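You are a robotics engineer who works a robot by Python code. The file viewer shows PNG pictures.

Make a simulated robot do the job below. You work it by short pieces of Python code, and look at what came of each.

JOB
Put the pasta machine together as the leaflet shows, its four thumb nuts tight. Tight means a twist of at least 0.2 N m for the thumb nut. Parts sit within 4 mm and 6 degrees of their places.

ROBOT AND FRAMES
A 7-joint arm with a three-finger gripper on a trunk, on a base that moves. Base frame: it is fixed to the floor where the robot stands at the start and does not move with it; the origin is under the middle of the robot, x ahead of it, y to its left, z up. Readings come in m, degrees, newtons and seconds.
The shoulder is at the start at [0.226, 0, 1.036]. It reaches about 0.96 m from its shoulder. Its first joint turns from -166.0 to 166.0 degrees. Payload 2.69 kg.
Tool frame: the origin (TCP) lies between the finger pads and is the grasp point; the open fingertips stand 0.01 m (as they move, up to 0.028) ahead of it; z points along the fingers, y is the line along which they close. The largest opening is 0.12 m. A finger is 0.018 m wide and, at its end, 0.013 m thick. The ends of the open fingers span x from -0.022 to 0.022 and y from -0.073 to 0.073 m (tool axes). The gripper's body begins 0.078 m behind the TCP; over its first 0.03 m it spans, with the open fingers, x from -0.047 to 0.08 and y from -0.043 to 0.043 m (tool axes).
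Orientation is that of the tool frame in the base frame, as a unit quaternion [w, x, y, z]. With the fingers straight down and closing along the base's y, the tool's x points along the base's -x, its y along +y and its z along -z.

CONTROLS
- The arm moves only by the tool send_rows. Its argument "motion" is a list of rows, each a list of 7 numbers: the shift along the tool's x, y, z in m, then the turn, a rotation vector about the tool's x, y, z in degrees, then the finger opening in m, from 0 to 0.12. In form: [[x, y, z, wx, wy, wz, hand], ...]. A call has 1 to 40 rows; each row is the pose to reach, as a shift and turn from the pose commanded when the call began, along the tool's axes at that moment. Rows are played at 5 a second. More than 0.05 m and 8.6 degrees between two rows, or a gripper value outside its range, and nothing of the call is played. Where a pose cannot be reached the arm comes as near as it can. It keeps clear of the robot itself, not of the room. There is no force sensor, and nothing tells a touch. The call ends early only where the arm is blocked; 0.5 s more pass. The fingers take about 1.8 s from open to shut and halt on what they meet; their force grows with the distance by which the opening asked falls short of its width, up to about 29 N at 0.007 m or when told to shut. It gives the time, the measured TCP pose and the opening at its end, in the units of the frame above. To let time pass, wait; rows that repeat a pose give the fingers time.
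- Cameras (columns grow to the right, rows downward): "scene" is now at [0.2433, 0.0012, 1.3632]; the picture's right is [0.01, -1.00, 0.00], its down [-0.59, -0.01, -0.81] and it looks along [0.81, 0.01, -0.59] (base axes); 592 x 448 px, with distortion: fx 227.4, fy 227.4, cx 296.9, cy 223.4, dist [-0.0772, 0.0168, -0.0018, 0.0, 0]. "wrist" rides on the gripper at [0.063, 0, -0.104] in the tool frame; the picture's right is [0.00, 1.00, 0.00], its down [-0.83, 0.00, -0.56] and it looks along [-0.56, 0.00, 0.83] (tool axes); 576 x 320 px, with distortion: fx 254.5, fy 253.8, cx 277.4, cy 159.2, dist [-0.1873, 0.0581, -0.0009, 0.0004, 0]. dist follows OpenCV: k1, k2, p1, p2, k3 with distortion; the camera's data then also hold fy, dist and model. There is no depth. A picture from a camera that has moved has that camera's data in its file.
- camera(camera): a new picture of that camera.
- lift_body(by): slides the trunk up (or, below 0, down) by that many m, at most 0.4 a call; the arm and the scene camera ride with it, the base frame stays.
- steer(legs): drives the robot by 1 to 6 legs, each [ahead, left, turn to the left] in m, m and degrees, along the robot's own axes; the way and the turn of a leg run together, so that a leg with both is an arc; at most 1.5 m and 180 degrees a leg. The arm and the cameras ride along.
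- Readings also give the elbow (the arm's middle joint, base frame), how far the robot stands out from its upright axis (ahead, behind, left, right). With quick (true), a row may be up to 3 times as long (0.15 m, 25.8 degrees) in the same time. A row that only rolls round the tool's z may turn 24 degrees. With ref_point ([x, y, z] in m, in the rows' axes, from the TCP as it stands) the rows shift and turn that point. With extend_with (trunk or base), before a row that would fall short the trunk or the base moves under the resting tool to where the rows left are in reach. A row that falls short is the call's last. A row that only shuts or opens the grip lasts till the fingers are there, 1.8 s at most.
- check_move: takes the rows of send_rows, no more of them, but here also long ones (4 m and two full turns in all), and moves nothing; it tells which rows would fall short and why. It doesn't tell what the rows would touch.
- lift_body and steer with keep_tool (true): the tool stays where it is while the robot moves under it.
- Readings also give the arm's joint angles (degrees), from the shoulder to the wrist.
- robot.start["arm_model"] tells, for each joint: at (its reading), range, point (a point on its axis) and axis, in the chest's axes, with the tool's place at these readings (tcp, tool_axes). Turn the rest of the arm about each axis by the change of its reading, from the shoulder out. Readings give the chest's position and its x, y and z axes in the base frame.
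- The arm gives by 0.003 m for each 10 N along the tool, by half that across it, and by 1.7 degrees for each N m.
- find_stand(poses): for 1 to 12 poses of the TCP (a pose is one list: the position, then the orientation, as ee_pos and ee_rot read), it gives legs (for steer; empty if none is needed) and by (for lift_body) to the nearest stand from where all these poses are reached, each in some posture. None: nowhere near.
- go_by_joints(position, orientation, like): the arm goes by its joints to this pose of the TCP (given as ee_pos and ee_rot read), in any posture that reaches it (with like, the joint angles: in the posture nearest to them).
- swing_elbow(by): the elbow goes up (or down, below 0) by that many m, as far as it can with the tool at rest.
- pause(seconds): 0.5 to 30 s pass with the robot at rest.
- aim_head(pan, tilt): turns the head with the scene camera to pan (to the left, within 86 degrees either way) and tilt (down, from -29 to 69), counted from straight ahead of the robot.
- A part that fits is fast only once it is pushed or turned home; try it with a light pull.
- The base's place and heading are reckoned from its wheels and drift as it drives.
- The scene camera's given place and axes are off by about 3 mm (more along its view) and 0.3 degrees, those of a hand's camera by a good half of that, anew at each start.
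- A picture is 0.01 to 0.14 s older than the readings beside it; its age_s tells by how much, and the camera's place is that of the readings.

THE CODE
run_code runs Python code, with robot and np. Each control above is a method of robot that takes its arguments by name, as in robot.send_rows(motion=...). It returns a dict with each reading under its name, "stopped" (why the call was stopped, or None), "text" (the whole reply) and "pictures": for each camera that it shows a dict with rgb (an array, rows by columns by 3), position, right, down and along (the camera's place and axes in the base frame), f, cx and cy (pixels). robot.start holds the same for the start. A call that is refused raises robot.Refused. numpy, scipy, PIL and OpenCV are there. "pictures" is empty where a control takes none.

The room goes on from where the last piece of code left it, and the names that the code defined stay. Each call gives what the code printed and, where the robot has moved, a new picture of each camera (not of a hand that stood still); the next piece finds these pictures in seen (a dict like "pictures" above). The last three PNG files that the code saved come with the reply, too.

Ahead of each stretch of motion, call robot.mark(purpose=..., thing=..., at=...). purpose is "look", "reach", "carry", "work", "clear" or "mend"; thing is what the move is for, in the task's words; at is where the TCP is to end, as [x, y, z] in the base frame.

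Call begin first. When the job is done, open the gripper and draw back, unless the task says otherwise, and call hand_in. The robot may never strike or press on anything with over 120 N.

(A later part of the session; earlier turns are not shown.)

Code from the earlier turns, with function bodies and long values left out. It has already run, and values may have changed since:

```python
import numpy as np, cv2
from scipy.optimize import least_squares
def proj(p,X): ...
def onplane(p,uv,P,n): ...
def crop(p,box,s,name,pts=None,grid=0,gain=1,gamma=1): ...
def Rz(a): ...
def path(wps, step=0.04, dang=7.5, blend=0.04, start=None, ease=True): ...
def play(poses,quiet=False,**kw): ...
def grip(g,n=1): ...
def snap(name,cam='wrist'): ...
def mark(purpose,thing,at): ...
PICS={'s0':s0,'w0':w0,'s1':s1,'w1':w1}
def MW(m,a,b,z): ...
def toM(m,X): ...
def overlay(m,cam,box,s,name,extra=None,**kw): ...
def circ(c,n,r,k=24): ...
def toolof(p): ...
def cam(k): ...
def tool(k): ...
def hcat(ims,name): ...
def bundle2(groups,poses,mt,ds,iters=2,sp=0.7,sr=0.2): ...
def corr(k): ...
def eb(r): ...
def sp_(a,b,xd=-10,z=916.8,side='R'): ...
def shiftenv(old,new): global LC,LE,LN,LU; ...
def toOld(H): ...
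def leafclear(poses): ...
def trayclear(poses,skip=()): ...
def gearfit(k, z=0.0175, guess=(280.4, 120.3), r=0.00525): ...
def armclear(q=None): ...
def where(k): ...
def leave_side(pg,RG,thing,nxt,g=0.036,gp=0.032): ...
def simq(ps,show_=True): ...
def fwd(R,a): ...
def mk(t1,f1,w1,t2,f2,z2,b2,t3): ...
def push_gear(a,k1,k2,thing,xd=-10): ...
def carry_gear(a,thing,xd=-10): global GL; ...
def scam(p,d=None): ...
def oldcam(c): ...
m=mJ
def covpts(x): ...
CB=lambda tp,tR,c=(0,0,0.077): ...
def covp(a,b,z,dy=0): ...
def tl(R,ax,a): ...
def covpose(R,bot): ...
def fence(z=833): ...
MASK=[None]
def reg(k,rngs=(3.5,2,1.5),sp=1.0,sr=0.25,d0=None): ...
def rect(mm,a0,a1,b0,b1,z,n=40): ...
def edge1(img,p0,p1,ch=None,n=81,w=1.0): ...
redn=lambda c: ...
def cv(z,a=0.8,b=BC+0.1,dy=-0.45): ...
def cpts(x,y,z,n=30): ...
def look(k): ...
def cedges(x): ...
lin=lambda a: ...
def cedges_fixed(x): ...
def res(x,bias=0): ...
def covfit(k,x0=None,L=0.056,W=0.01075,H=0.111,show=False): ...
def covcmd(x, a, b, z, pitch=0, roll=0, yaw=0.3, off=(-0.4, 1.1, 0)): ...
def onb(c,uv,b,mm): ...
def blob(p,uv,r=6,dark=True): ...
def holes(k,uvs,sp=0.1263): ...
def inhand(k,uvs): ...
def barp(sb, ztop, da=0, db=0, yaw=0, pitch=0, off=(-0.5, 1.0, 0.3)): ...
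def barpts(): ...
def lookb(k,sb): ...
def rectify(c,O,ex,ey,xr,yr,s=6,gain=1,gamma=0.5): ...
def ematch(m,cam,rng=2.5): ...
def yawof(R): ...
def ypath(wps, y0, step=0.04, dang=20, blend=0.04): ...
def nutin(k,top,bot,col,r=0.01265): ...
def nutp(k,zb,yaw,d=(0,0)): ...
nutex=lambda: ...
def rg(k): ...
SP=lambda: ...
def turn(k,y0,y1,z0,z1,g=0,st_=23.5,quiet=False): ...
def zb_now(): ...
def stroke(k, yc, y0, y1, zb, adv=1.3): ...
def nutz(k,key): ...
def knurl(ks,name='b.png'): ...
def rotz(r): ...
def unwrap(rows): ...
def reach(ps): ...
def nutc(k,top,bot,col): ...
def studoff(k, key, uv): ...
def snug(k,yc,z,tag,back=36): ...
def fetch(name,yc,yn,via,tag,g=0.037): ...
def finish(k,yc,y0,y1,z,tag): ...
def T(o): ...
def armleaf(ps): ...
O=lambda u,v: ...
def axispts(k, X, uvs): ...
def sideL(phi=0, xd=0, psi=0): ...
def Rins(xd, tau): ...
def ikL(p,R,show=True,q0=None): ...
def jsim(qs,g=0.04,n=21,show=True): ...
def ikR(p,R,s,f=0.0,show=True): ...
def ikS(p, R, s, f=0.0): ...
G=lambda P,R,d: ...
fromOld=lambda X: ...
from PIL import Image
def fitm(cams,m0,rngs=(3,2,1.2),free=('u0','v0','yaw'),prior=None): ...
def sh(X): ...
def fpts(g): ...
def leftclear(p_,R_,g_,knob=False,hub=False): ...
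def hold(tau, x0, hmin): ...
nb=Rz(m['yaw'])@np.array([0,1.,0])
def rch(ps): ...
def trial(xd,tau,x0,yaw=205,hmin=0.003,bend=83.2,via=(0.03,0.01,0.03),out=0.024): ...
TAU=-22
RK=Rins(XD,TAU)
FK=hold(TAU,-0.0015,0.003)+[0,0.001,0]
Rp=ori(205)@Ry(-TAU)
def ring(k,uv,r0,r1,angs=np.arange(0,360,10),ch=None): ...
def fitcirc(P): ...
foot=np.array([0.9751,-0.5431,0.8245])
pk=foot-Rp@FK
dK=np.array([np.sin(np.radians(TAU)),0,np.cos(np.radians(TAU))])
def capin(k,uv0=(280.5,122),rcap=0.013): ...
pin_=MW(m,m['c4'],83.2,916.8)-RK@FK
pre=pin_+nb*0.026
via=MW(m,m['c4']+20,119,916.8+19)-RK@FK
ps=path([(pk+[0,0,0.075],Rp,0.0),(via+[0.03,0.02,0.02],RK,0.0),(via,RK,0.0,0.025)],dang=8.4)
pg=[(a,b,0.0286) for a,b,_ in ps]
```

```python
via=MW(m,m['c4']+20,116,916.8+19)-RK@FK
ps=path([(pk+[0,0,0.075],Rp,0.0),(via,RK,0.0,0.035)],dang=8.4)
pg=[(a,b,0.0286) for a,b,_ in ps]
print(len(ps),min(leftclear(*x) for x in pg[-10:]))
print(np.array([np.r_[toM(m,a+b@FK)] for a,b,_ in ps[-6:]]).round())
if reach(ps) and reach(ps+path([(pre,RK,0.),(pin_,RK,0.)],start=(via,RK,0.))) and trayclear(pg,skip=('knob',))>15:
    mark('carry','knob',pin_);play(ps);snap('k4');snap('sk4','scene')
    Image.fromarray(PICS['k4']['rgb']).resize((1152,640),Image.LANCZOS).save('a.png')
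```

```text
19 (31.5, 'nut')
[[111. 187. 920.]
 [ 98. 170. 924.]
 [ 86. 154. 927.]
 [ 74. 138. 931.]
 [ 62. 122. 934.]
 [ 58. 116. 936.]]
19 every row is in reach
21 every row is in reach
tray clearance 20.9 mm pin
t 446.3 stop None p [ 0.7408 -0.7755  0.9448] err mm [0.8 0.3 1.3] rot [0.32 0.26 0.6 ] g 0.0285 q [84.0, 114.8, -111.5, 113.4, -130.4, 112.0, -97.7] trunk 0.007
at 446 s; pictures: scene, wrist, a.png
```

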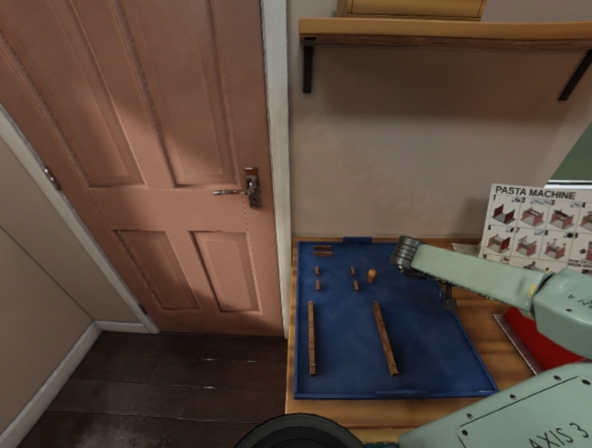

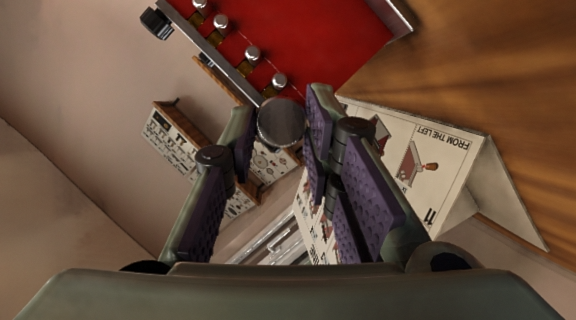

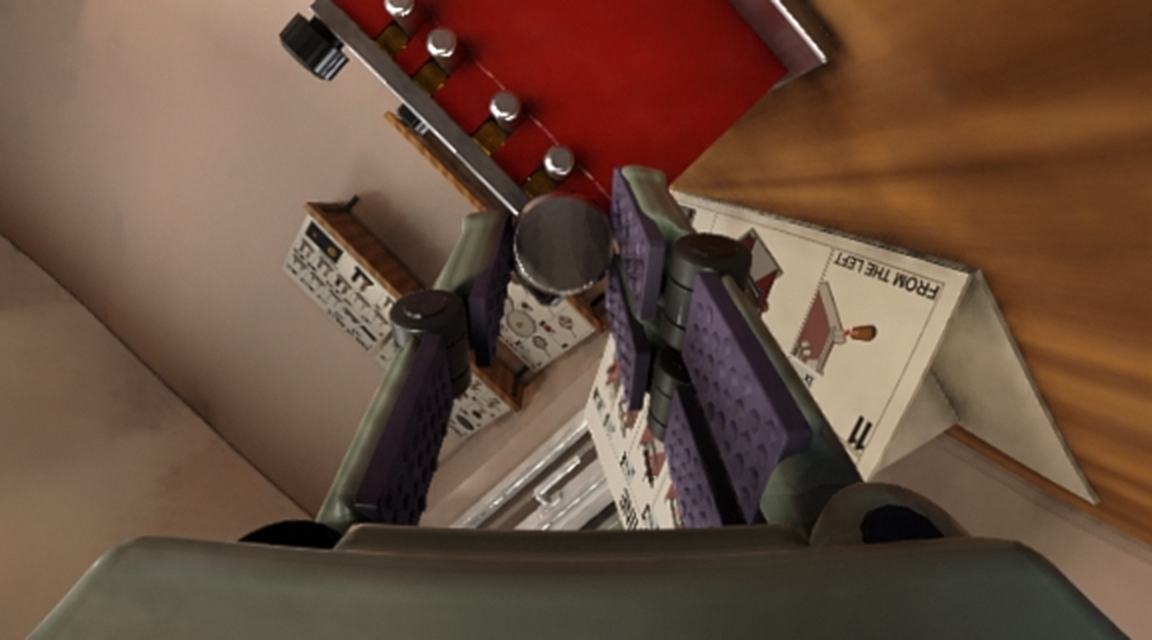

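```python
c4_=cam('k4')
def ends(mm,b=101.7,r_=0.005): return np.vstack([circ(MW(mm,mm[c_],b,916.8),Rz(mm['yaw'])@[0,1,0],r_,16) for c_ in('c1','c2','c3','c4')])
overlay(m,c4_,(130,0,430,150),5,'a.png',extra=ends(m))
crop(c4_,(180,0,330,150),7,'b.png',gamma=0.7)
capin('k4')
```

```text
k4 cap offset (x,y) and radius mm [ 0.67  0.28 13.56] mad 0.23
at 446 s; pictures: a.png, b.png
```

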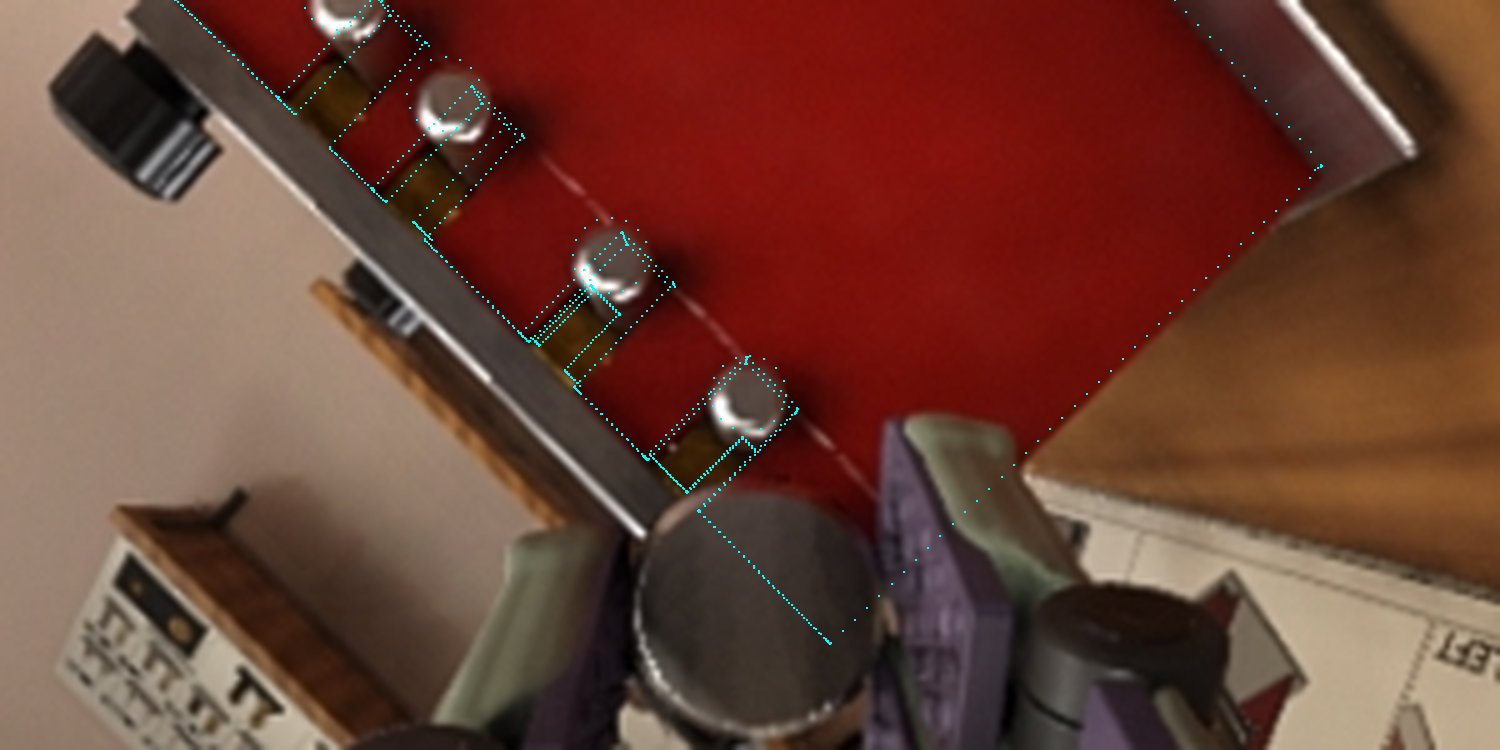

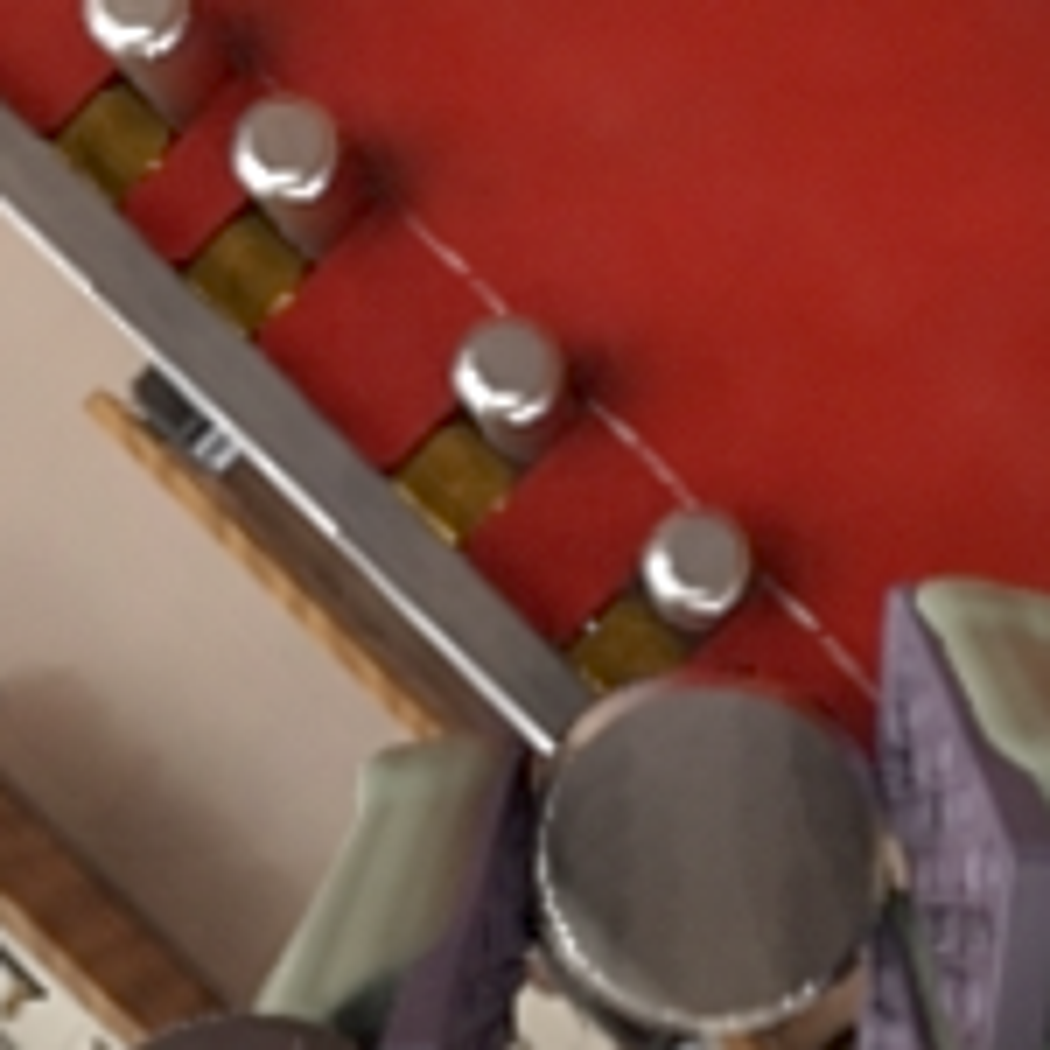

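```python
UVE={'c4':(278.9,80.1),'c3':(252.1,52.5),'c2':(220.4,20.9),'c1':(199.2,0.7)}
for b in(98,100,102,104):
    print(b,[(onb(c4_,uv,b,m)-[m[k],0,916.8])[[0,2]].round(1) for k,uv in UVE.items()])
img=PICS['k4']['rgb'];red=lambda a:a[:,0]-1.5*a[:,1]
# rear edge of the plate (red against table), bar's lower edge against red
Er=[edge1(img,(u_-4,v_-4),(u_+4,v_+4),ch=lambda a:a[:,1]) for u_,v_ in np.linspace((340,90),(378,53),6)]
Eb=[edge1(img,(u_-3,v_+3),(u_+3,v_-3),ch=red) for u_,v_ in((172,7),(176,11),(193,27),(226,59),(231,64),(249,80),(254,86))]
for b in(82.7,):
    print('rear',np.array([onb(c4_,uv,b,m) for uv in Er]).round(1)[:,[0,2]].tolist())
print('bar',np.array([onb(c4_,uv,82.7,m) for uv in Eb]).round(1)[:,[0,2]].tolist())
print('cam',toM(m,c4_['position']))
crop(c4_,(330,0,430,100),9,'b.png',gamma=0.7)
```

```text
98 [array([0.5, 0.8]), array([0.4, 0.4]), array([0.9, 0. ]), array([0.4, 0.1])]
100 [array([0.7, 0.9]), array([0.8, 0.5]), array([1.7, 0.2]), array([1.4, 0.2])]
102 [array([0.8, 1.1]), array([1.2, 0.7]), array([2.4, 0.3]), array([2.4, 0.4])]
104 [array([0.9, 1.2]), array([1.6, 0.8]), array([3.2, 0.5]), array([3.5, 0.5])]
rear [[72.8, 888.6], [72.9, 880.6], [72.9, 872.5], [73.1, 864.3], [73.1, 856.1], [73.3, 847.7]]
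bar [[-60.0, 932.6], [-55.4, 932.6], [-36.8, 932.4], [-1.6, 933.2], [3.7, 933.5], [21.7, 933.4], [27.4, 933.5]]
cam [ 50.2525 275.92   931.0948]
at 446 s; pictures: b.png
```

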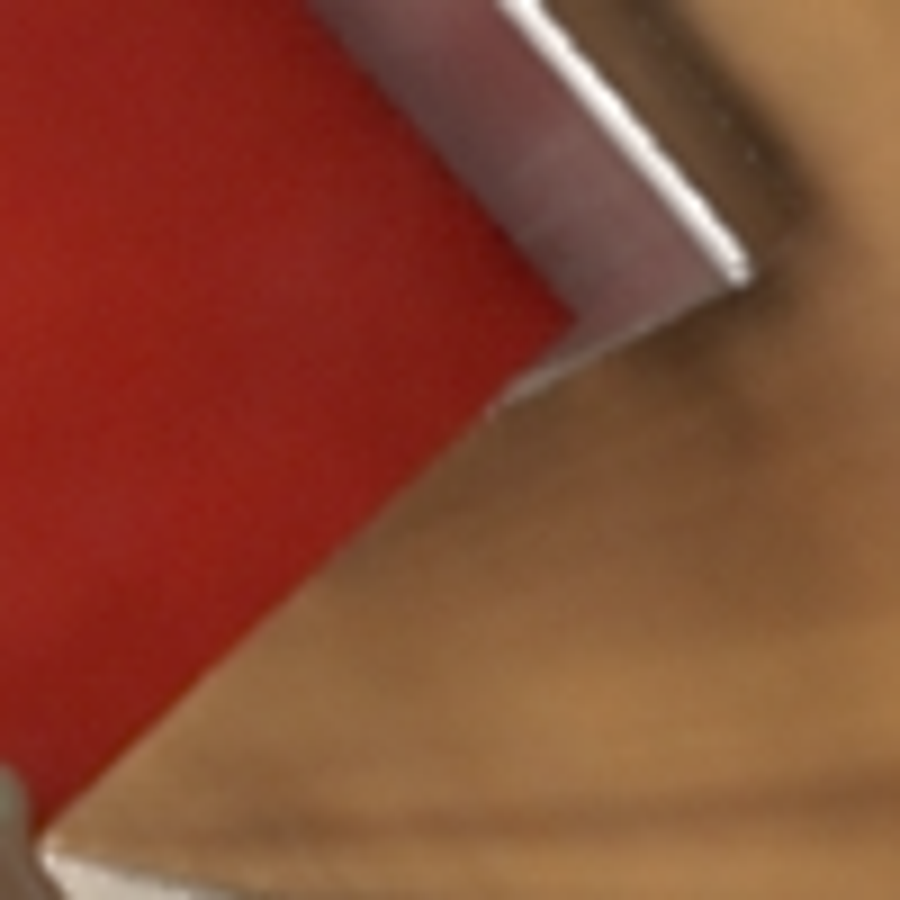

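```python
print('corner',onb(c4_,(393.6,35.1),82.7,m))
exK=np.cross([0,1,0],dK);FK2=FK+exK*0.00043+[0,-0.0003,0]
cor=np.array([0.7,0.9])
def kp(b,cor): return MW(m,m['c4']+cor[0],b,916.8+cor[1])-RK@FK2
ps=path([(kp(108,cor+[3,3]),RK,0.0),(kp(105,cor),RK,0.0,0.008)],blend=0.004)
print(len(ps))
if reach(ps):
    play(ps);snap('k5');c5=cam('k5')
    overlay(m,c5,(130,0,430,170),5,'a.png',extra=ends(m,100));capin('k5')
```

```text
corner [ 73.0528  82.7    828.765 ]
2
2 every row is in reach
t 447.0 stop None p [ 0.7224 -0.787   0.9284] err mm [ 1.2 -0.2  2.9] rot [0.26 0.12 0.4 ] g 0.0285 q [86.7, 113.5, -113.1, 114.9, -133.0, 110.7, -96.6] trunk 0.007
k5 cap offset (x,y) and radius mm [ 0.32  0.11 13.26] mad 0.21
at 447 s; pictures: scene, wrist, a.png
```

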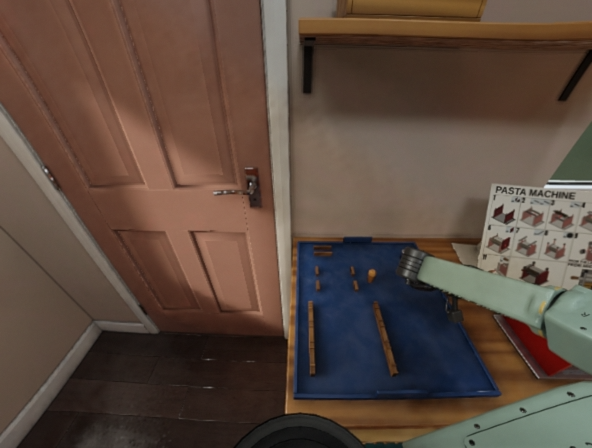

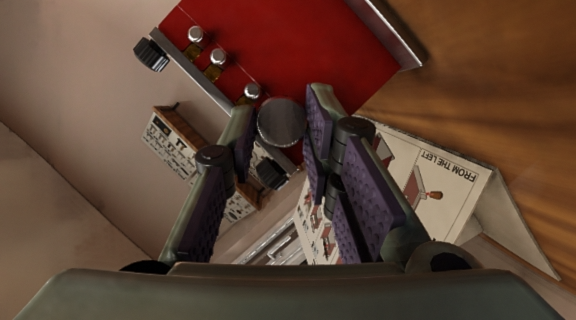

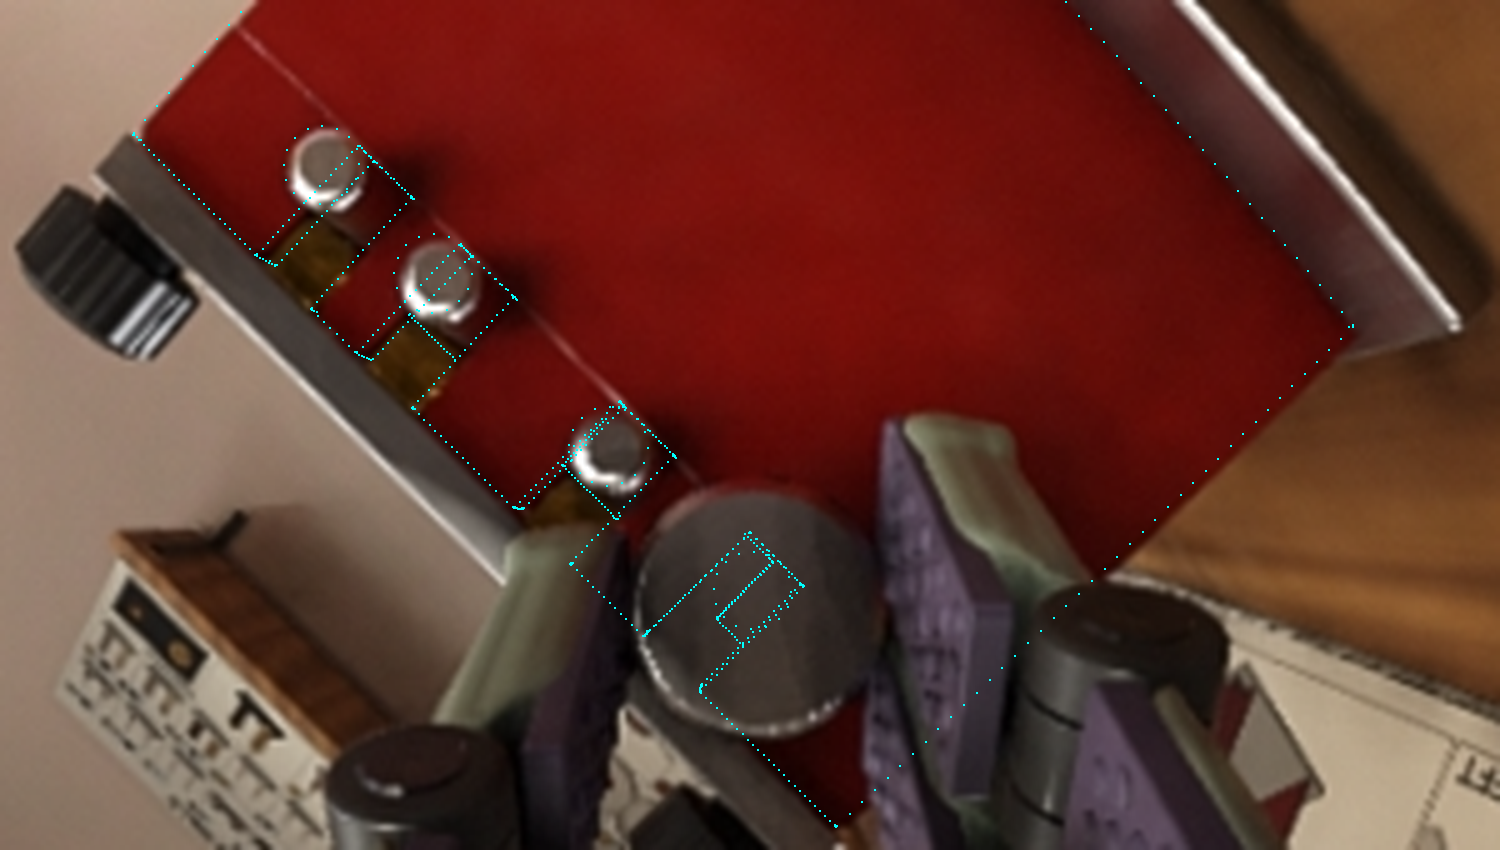

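```python
UV5={'c3':(251.7,90.1),'c2':(217.7,55.7),'c1':(194.7,33.1)}
for b in(98,100):
    print(b,[(onb(c5,uv,b,m)-[m[k],0,916.8])[[0,2]].round(1) for k,uv in UV5.items()])
img=PICS['k5']['rgb']
Er=[edge1(img,(u_-4,v_-4),(u_+4,v_+4),ch=lambda a:a[:,1]) for u_,v_ in np.linspace((358,109),(395,73),5)]
print('rear',np.array([onb(c5,uv,82.7,m) for uv in Er]).round(1)[:,[0,2]].tolist())
Ef=[edge1(img,(u_+3,v_+3),(u_-3,v_-3),ch=lambda a:a[:,1]) for u_,v_ in np.linspace((160,23),(178,3),4)]
print('front',np.array([onb(c5,uv,82.7,m) for uv in Ef]).round(1)[:,[0,2]].tolist())
Eb=[edge1(img,(u_-3,v_+3),(u_+3,v_-3),ch=red) for u_,v_ in((165,34),(175,44),(196,66),(218,87),(226,95))]
print('bar',np.array([onb(c5,uv,82.7,m) for uv in Eb]).round(1)[:,[0,2]].tolist())
crop(c5,(180,15,280,115),10,'b.png',gamma=0.7)
```

```text
98 [array([0.6, 0.4]), array([0.9, 0. ]), array([-0.1, -0.1])]
100 [array([0.8, 0.4]), array([ 1.5, -0. ]), array([ 0.8, -0.1])]
rear [[73.4, 872.6], [73.4, 863.2], [73.5, 853.7], [73.4, 844.1], [73.7, 834.4]]
front [[-71.5, 929.1], [-71.5, 922.6], [-71.5, 916.3], [-71.1, 909.9]]
bar [[-63.0, 933.2], [-52.3, 933.4], [-29.8, 933.4], [-7.9, 933.7], [0.1, 933.7]]
at 447 s; pictures: b.png
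```

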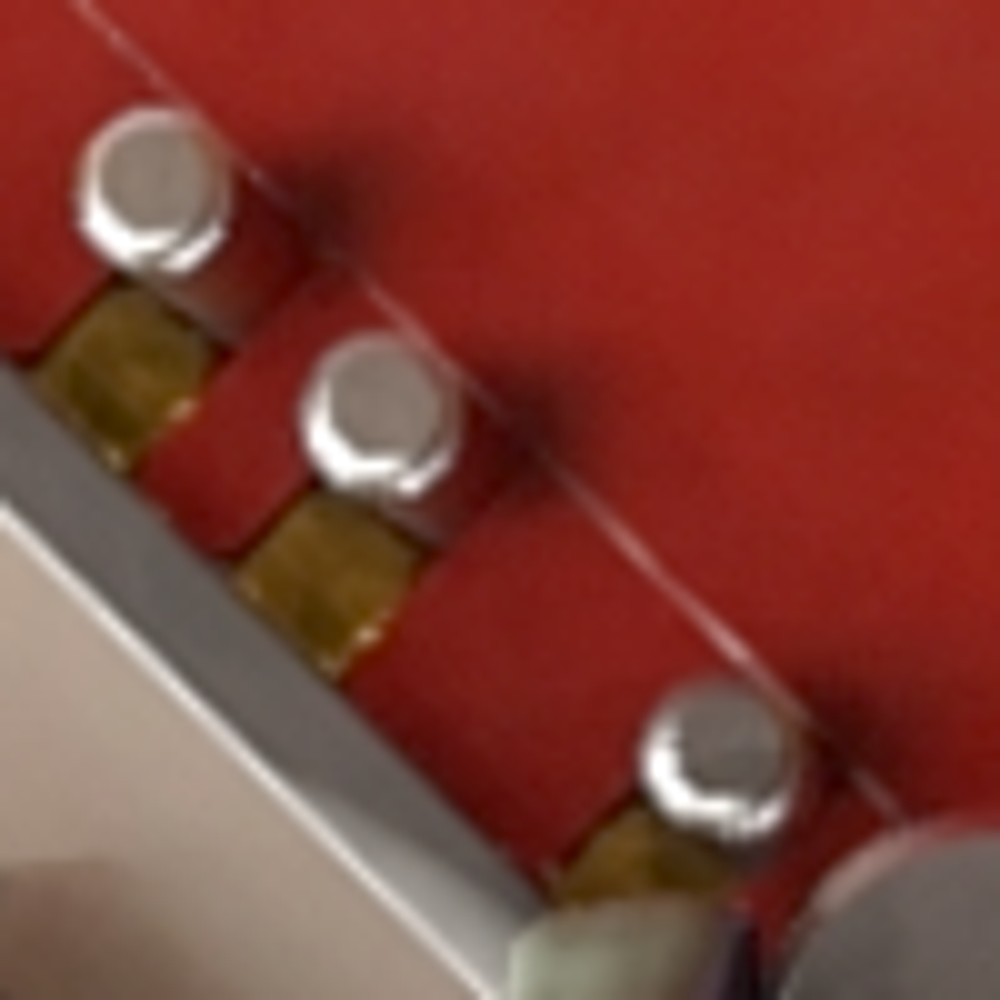

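```python
cor=np.array([0.8,0.7])
mark('work','knob',kp(84,cor))
play([(kp(b,cor),RK,0.0) for b in(103,101,99,96,93)]);snap('k6');capin('k6')
def plateb(k,b0=82.7):
    # where the plate lies relative to the commanded hand: from its front and rear edges
    pass
c6=cam('k6');overlay(m,c6,(130,0,430,170),5,'a.png',extra=ends(m,100))
```

```text
t 448.3 stop None p [ 0.7216 -0.7988  0.9275] err mm [0.3 0.  2.2] rot [0.26 0.12 0.4 ] g 0.0285 q [86.9, 113.6, -113.6, 113.4, -133.5, 109.1, -97.5] trunk 0.007
k6 cap offset (x,y) and radius mm [ 0.52  0.28 13.47] mad 0.21
at 448 s; pictures: scene, wrist, a.png
```

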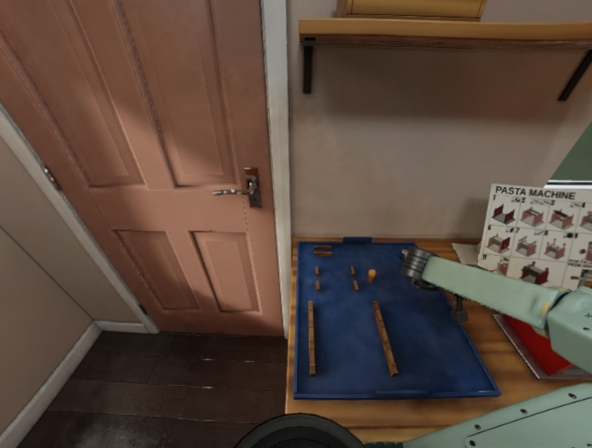

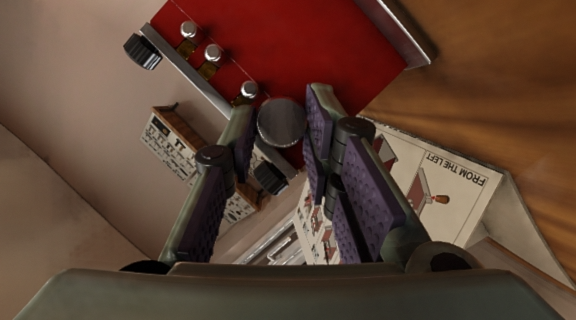

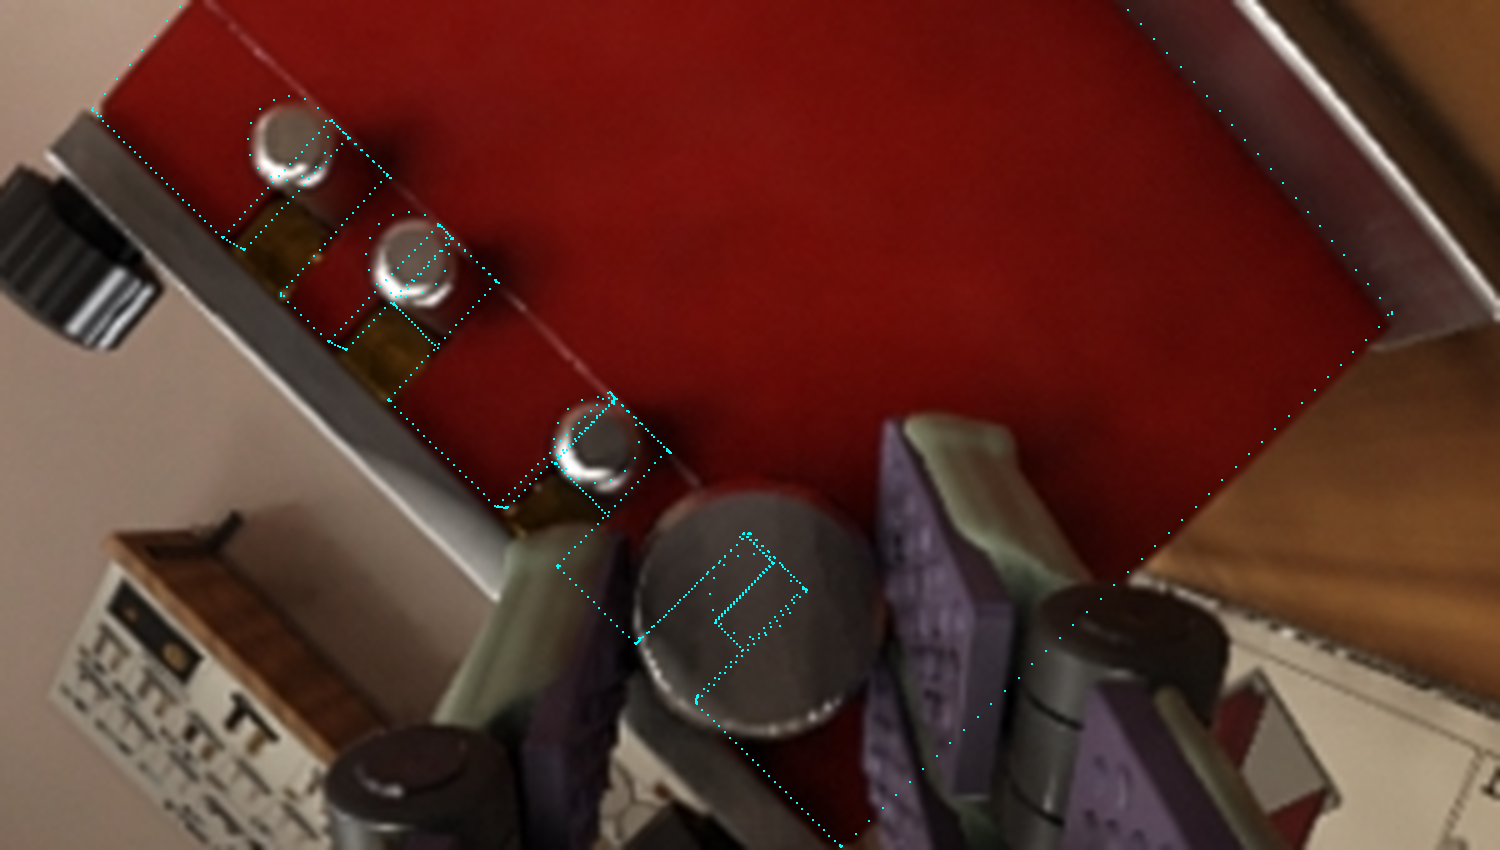

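```python
play([(kp(b,cor),RK,0.0) for b in(90,87,84.5,82.5,81)]);snap('k7');capin('k7')
c7=cam('k7');overlay(m,c7,(130,0,430,170),5,'a.png',extra=ends(m,100))
```

```text
t 449.6 stop None p [ 0.7212 -0.8078  0.9268] err mm [-0.1  3.   1.5] rot [ 0.19 -0.02  0.2 ] g 0.0285 q [87.1, 113.7, -114.1, 112.1, -133.8, 107.7, -98.2] trunk 0.007
k7 cap offset (x,y) and radius mm [ 0.34  0.19 13.3 ] mad 0.17
at 450 s; pictures: scene, wrist, a.png
```

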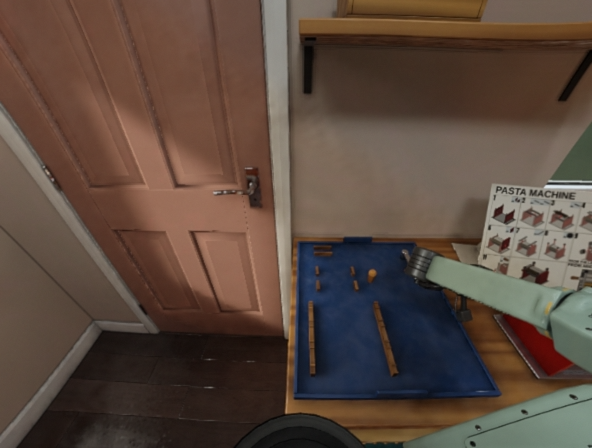

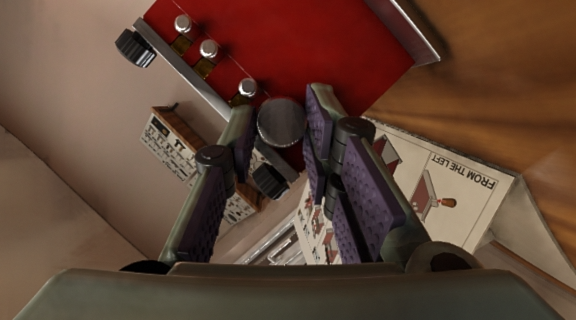

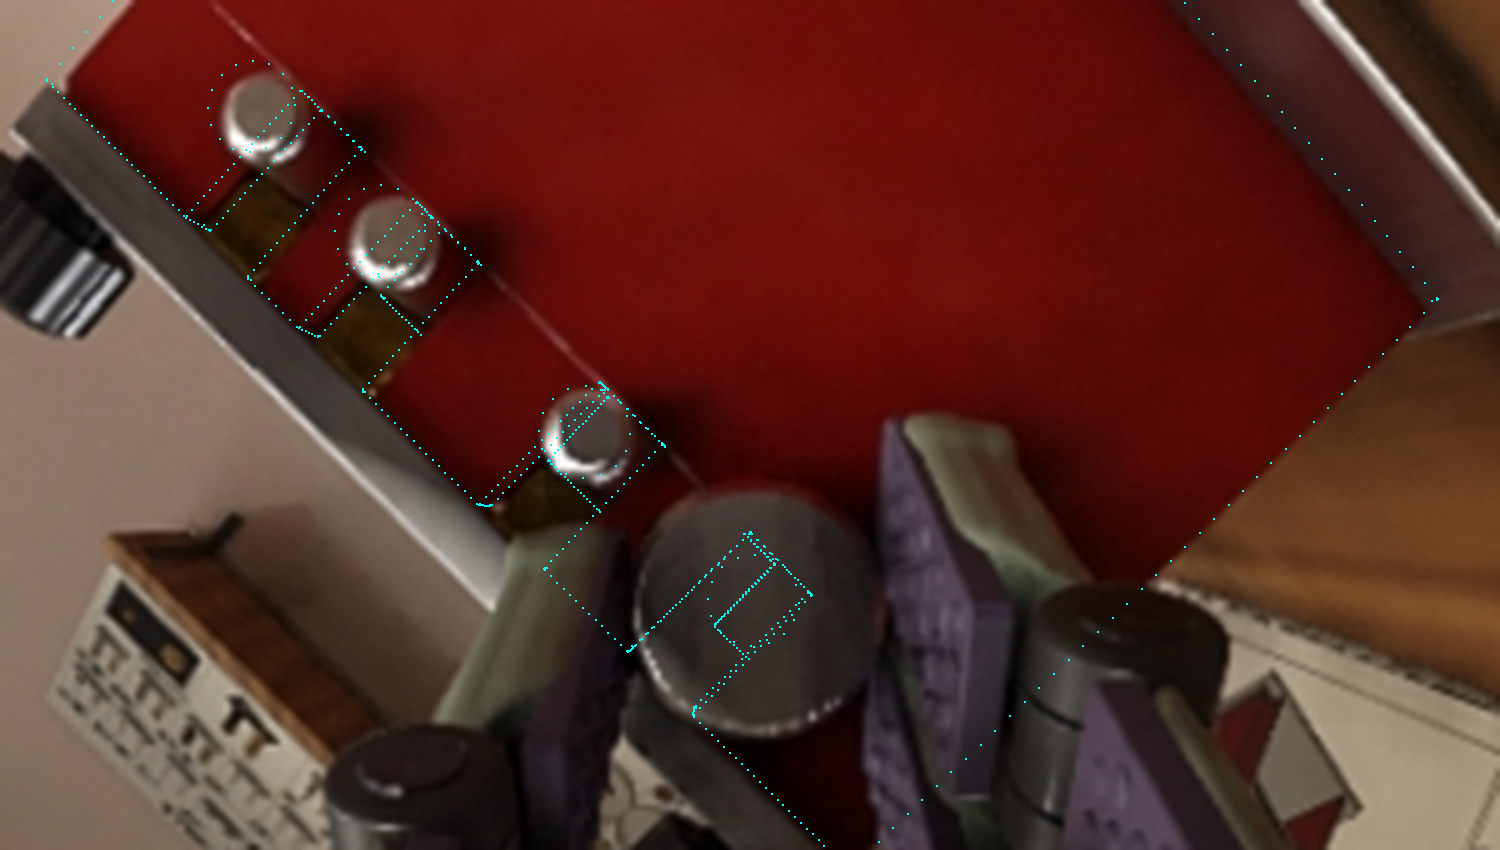

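```python
def platefit(k,show=True):
    # shift (a,b,z) and roll of the left plate as seen from the commanded hand, from its outer face's four edges
    c_=cam(k);img=PICS[k]['rgb'];obs=[]
    E=[('f',lambda t:(-m['hl'],t),np.linspace(835,928,16),(-1,0)),('r',lambda t:(m['hl'],t),np.linspace(835,928,16),(1,0)),('t',lambda t:(t,932.8),[-66,-60,-54,-30,-8,-3,2,25,50,56,62],(0,1)),('b',lambda t:(t,827.2),np.linspace(-65,65,16),(0,-1))]
    for nm,f,ts,n in E:
        for t in ts:
            a,z=f(t);q=proj(c_,np.array([MW(m,a-n[0]*5,82.7,z-n[1]*5),MW(m,a+n[0]*4,82.7,z+n[1]*4)]))
            if q.min()<2 or q[:,0].max()>573 or q[:,1].max()>317: continue
            px=img[int(round(q[0,1])),int(round(q[0,0]))].astype(float);po=img[int(round(q[1,1])),int(round(q[1,0]))].astype(float)
            if not(px[0]>3*px[1] and po[0]<2.6*po[1]): continue
            if MASK[0] is not None and MASK[0](q,c_).any(): continue
            obs.append((nm,edge1(img,q[0],q[1],ch=lambda a:np.log(a[:,1]+15)-0.5*np.log(a[:,0]+15))))
    def res(x):
        o=[]
        for nm,uv in obs:
            a,_,z=onb(c_,uv,82.7+x[1],m);a-=x[0];z-=x[2];t=np.radians(x[3]);a,z=a+t*(z-916.8),z-t*(a-30)
            o.append({'f':a+m['hl'],'r':a-m['hl'],'t':z-932.8,'b':z-827.2}[nm])
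        return np.r_[o,x[3]*0.2]
    o=least_squares(res,np.zeros(4),loss='soft_l1',f_scale=0.3)
    print(k,'plate shift a,b,z,roll',o.x.round(2),{n:sum(1 for q in obs if q[0]==n) for n in'frtb'},'mad %.2f'%np.median(np.abs(o.fun)),'ee-cmd',((PICS[k]['tcp']-toolof(PICS[k])[0])*1e3).round(1));return o.x
MASK[0]=lambda uv,c:(uv[:,1]>80)&(uv[:,0]>215)&(uv[:,0]<335)|(uv[:,1]>112)&(uv[:,0]>190)&(uv[:,0]<385)
for k in('k4','k5','k6','k7'): platefit(k)
for k in('k3','k4','k5','k6','k7'):
    E=ring(k,(280.7,122),20,28,angs=np.arange(70,190,6),ch=lambda a:-a.mean(1));print(k,fitcirc(E)[0].round(2))
Image.fromarray(np.hstack([PICS[k]['rgb'][85:160,240:320] for k in('k3','k5','k7')])).resize((1440,450),Image.LANCZOS).save('a.png')
```

```text
k4 plate shift a,b,z,roll [ 0.42 -1.14  0.38  0.6 ] {'f': 0, 'r': 9, 't': 5, 'b': 3} mad 0.05 ee-cmd [0.8 0.3 1.3]
k5 plate shift a,b,z,roll [0.96 0.2  0.39 0.23] {'f': 3, 'r': 7, 't': 4, 'b': 6} mad 0.08 ee-cmd [ 1.2 -0.2  2.9]
k6 plate shift a,b,z,roll [ 0.73 -0.35  0.84  0.17] {'f': 2, 'r': 7, 't': 4, 'b': 5} mad 0.07 ee-cmd [0.3 0.  2.2]
k7 plate shift a,b,z,roll [ 0.58 -2.8   0.52  0.16] {'f': 1, 'r': 6, 't': 5, 'b': 5} mad 0.08 ee-cmd [-0.1  3.   1.5]
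k3 [280.04 120.02  25.69]
k4 [282.07 121.17  25.72]
k5 [281.6  121.42  25.27]
k6 [281.6  121.42  25.26]
k7 [280.79 122.42  24.06]
at 450 s; pictures: a.png
```

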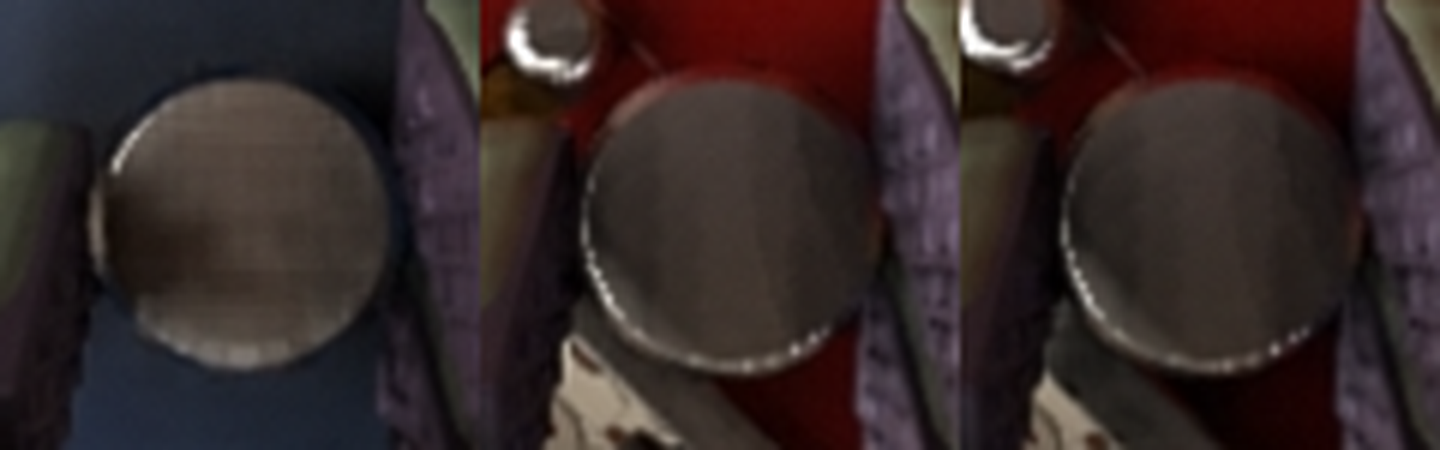

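```python
play([(kp(b,cor),RK,0.0) for b in(84.5,87,88.5)]);snap('k8');platefit('k8')
Image.fromarray(np.hstack([PICS[k]['rgb'][60:170,220:330] for k in('k7','k8')])).resize((1320,660),Image.LANCZOS).save('a.png')
```

```text
t 450.5 stop None p [ 0.7215 -0.8039  0.9275] err mm [ 0.2 -0.5  2.2] rot [0.39 0.19 0.37] g 0.0285 q [87.0, 113.8, -114.0, 112.9, -133.6, 108.3, -97.7] trunk 0.007
k8 plate shift a,b,z,roll [0.61 0.04 0.5  0.36] {'f': 2, 'r': 7, 't': 5, 'b': 5} mad 0.05 ee-cmd [ 0.2 -0.5  2.2]
at 451 s; pictures: scene, wrist, a.png
```

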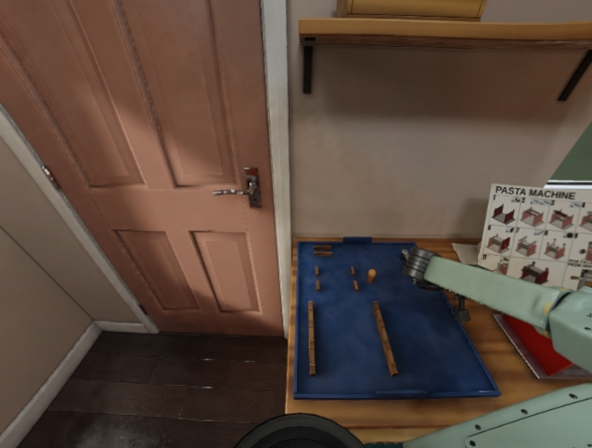

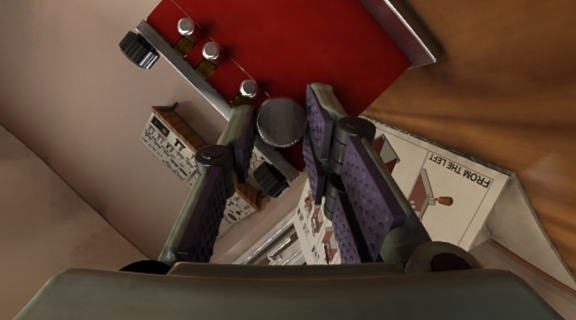

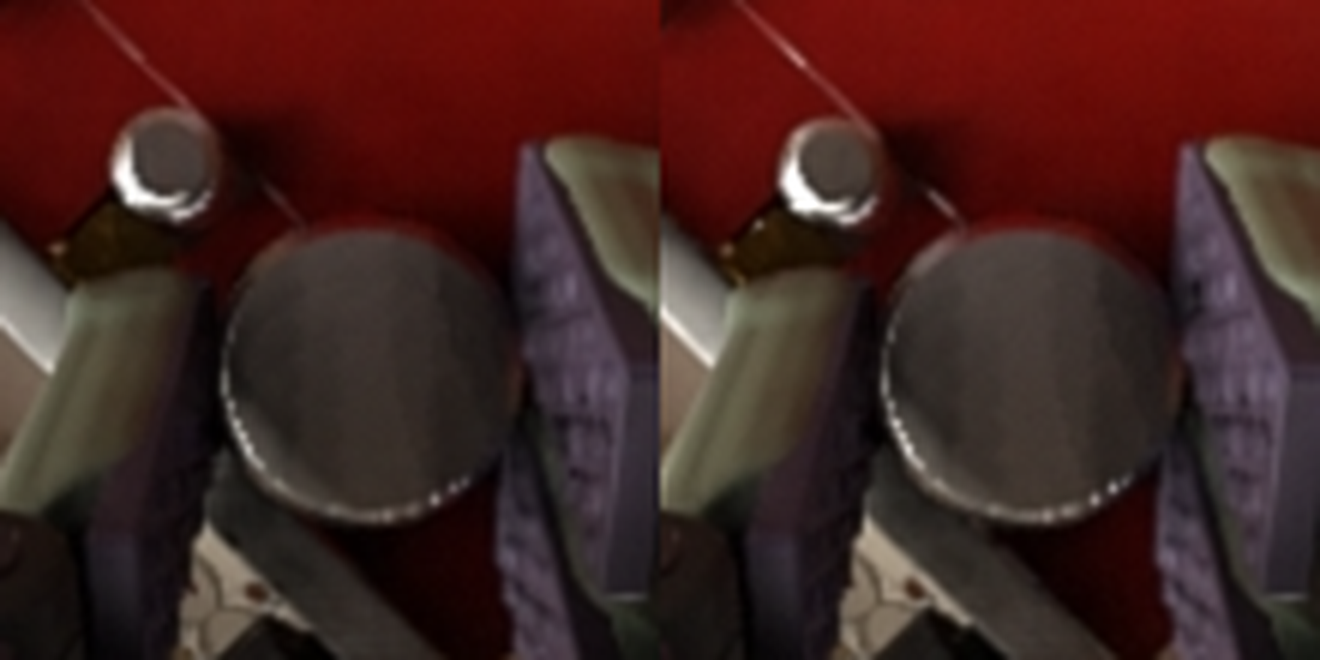

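```python
play([(kp(b,cor),RK,0.0) for b in(90,91.3)]);snap('k9');platefit('k9')
```

```text
t 451.3 stop None p [ 0.7211 -0.8003  0.9268] err mm [-0.2  0.2  1.5] rot [0.39 0.19 0.37] g 0.0285 q [86.9, 113.9, -113.9, 113.3, -133.4, 108.6, -97.4] trunk 0.007
k9 plate shift a,b,z,roll [ 0.72 -0.07  0.55  0.15] {'f': 2, 'r': 7, 't': 5, 'b': 5} mad 0.07 ee-cmd [-0.2  0.2  1.5]
at 451 s; pictures: scene, wrist
```

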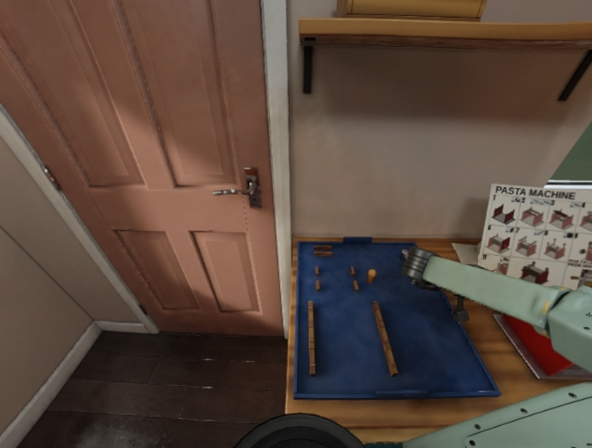

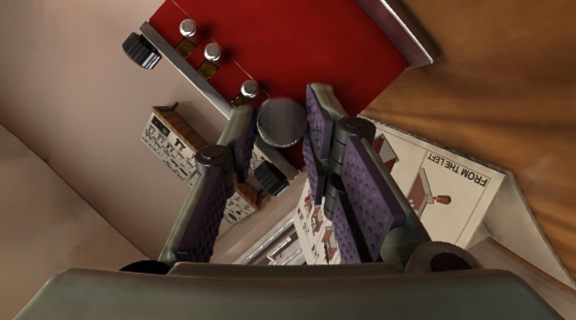

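```python
play([(kp(b,cor),RK,0.0) for b in(87,83,80.5,79,78)]);snap('k10');platefit('k10');capin('k10')
Image.fromarray(np.hstack([PICS[k]['rgb'][60:170,220:330] for k in('k7','k10')])).resize((1320,660),Image.LANCZOS).save('a.png')
print([k for k in PICS])
```

```text
t 452.4 stop None p [ 0.7224 -0.8091  0.927 ] err mm [1.1 4.8 1.7] rot [0.38 0.19 0.19] g 0.0285 q [87.2, 113.4, -113.7, 111.8, -133.9, 108.0, -98.7] trunk 0.007
k10 plate shift a,b,z,roll [ 0.26 -5.89  0.72  0.15] {'f': 1, 'r': 6, 't': 5, 'b': 5} mad 0.07 ee-cmd [1.1 4.8 1.7]
k10 cap offset (x,y) and radius mm [ 0.41  0.28 13.37] mad 0.24
['s0', 'w0', 's1', 'w1', 'L0', 's2', 'L1', 's3', 'M0', 'C0', 'C1', 'M1', 's4', 'M2', 'M3', 's5', 'M4', 'D0', 's6', 'D1', 'D2', 'M5', 's7', 'M6', 'M7', 'M8', 'E0', 'E1', 'M9', 'M10', 'E2', 'E3', 'M11', 'M12', 'M13', 'E4', 'E5', 'M14', 'M15', 'E6', 's8', 'E7', 'N0', 's9', 'N1', 'N2', 'N3', 'N4', 'N5', 's10', 'G0', 's11', 'G1', 's12', 's13', 'G2', 'H0', 'H1', 'H2', 's14', 'H3', 'G3', 'G4', 'H4', 'H5', 'H6', 'H7', 'G5', 'G6', 'H8', 'H9', 'H10', 'G7', 'G8', 'H11', 'H12', 'H13', 's15', 'H14', 's16', 's17', 'K0', 'K1', 'K2', 'V0', 's18', 'V1', 's19', 'V2', 'V3', 's20', 'V4', 'V5', 'V6', 'V7', 'V8', 's21', 'V9', 'V10', 'V11', 'V12', 's22', 'V13', 's23', 'R0', 'R1', 'R2', 'R3', 'R4', 's24', 'R5', 'R6', 'R7', 'R8', 'R9', 's25', 'T0', 'T1', 'T2', 'T3', 'T4', 'T5', 'T6', 'T7', 'T8', 'T9', 's26', 'U0', 'U1', 'U2', 'U3', 'U4', 'U5', 'U6', 'U7', 'U8', 'T10', 'T11', 'T12', 'T13', 'T14', 'T15', 'T16', 'X0', 'X1', 'X2', 'Y0', 'Y1', 'Y2', 'T20', 'T21', 'T22', 'T23', 'T24', 'T25', 'T26', 'T27', 'Z0', 'Z1', 'Z2', 'Za0', 'Za1', 'Za2', 'T30', 'T31', 'T32', 'T33', 'T34', 'T37', 'T38', 'Zb0', 'Zb1', 'Zb2', 's27', 'A0', 'w9', 'k1', 'k2', 'k3', 'k4', 'sk4', 'k5', 'k6', 'k7', 'k8', 'k9', 'k10']
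at 452 s; pictures: scene, wrist, a.png
```

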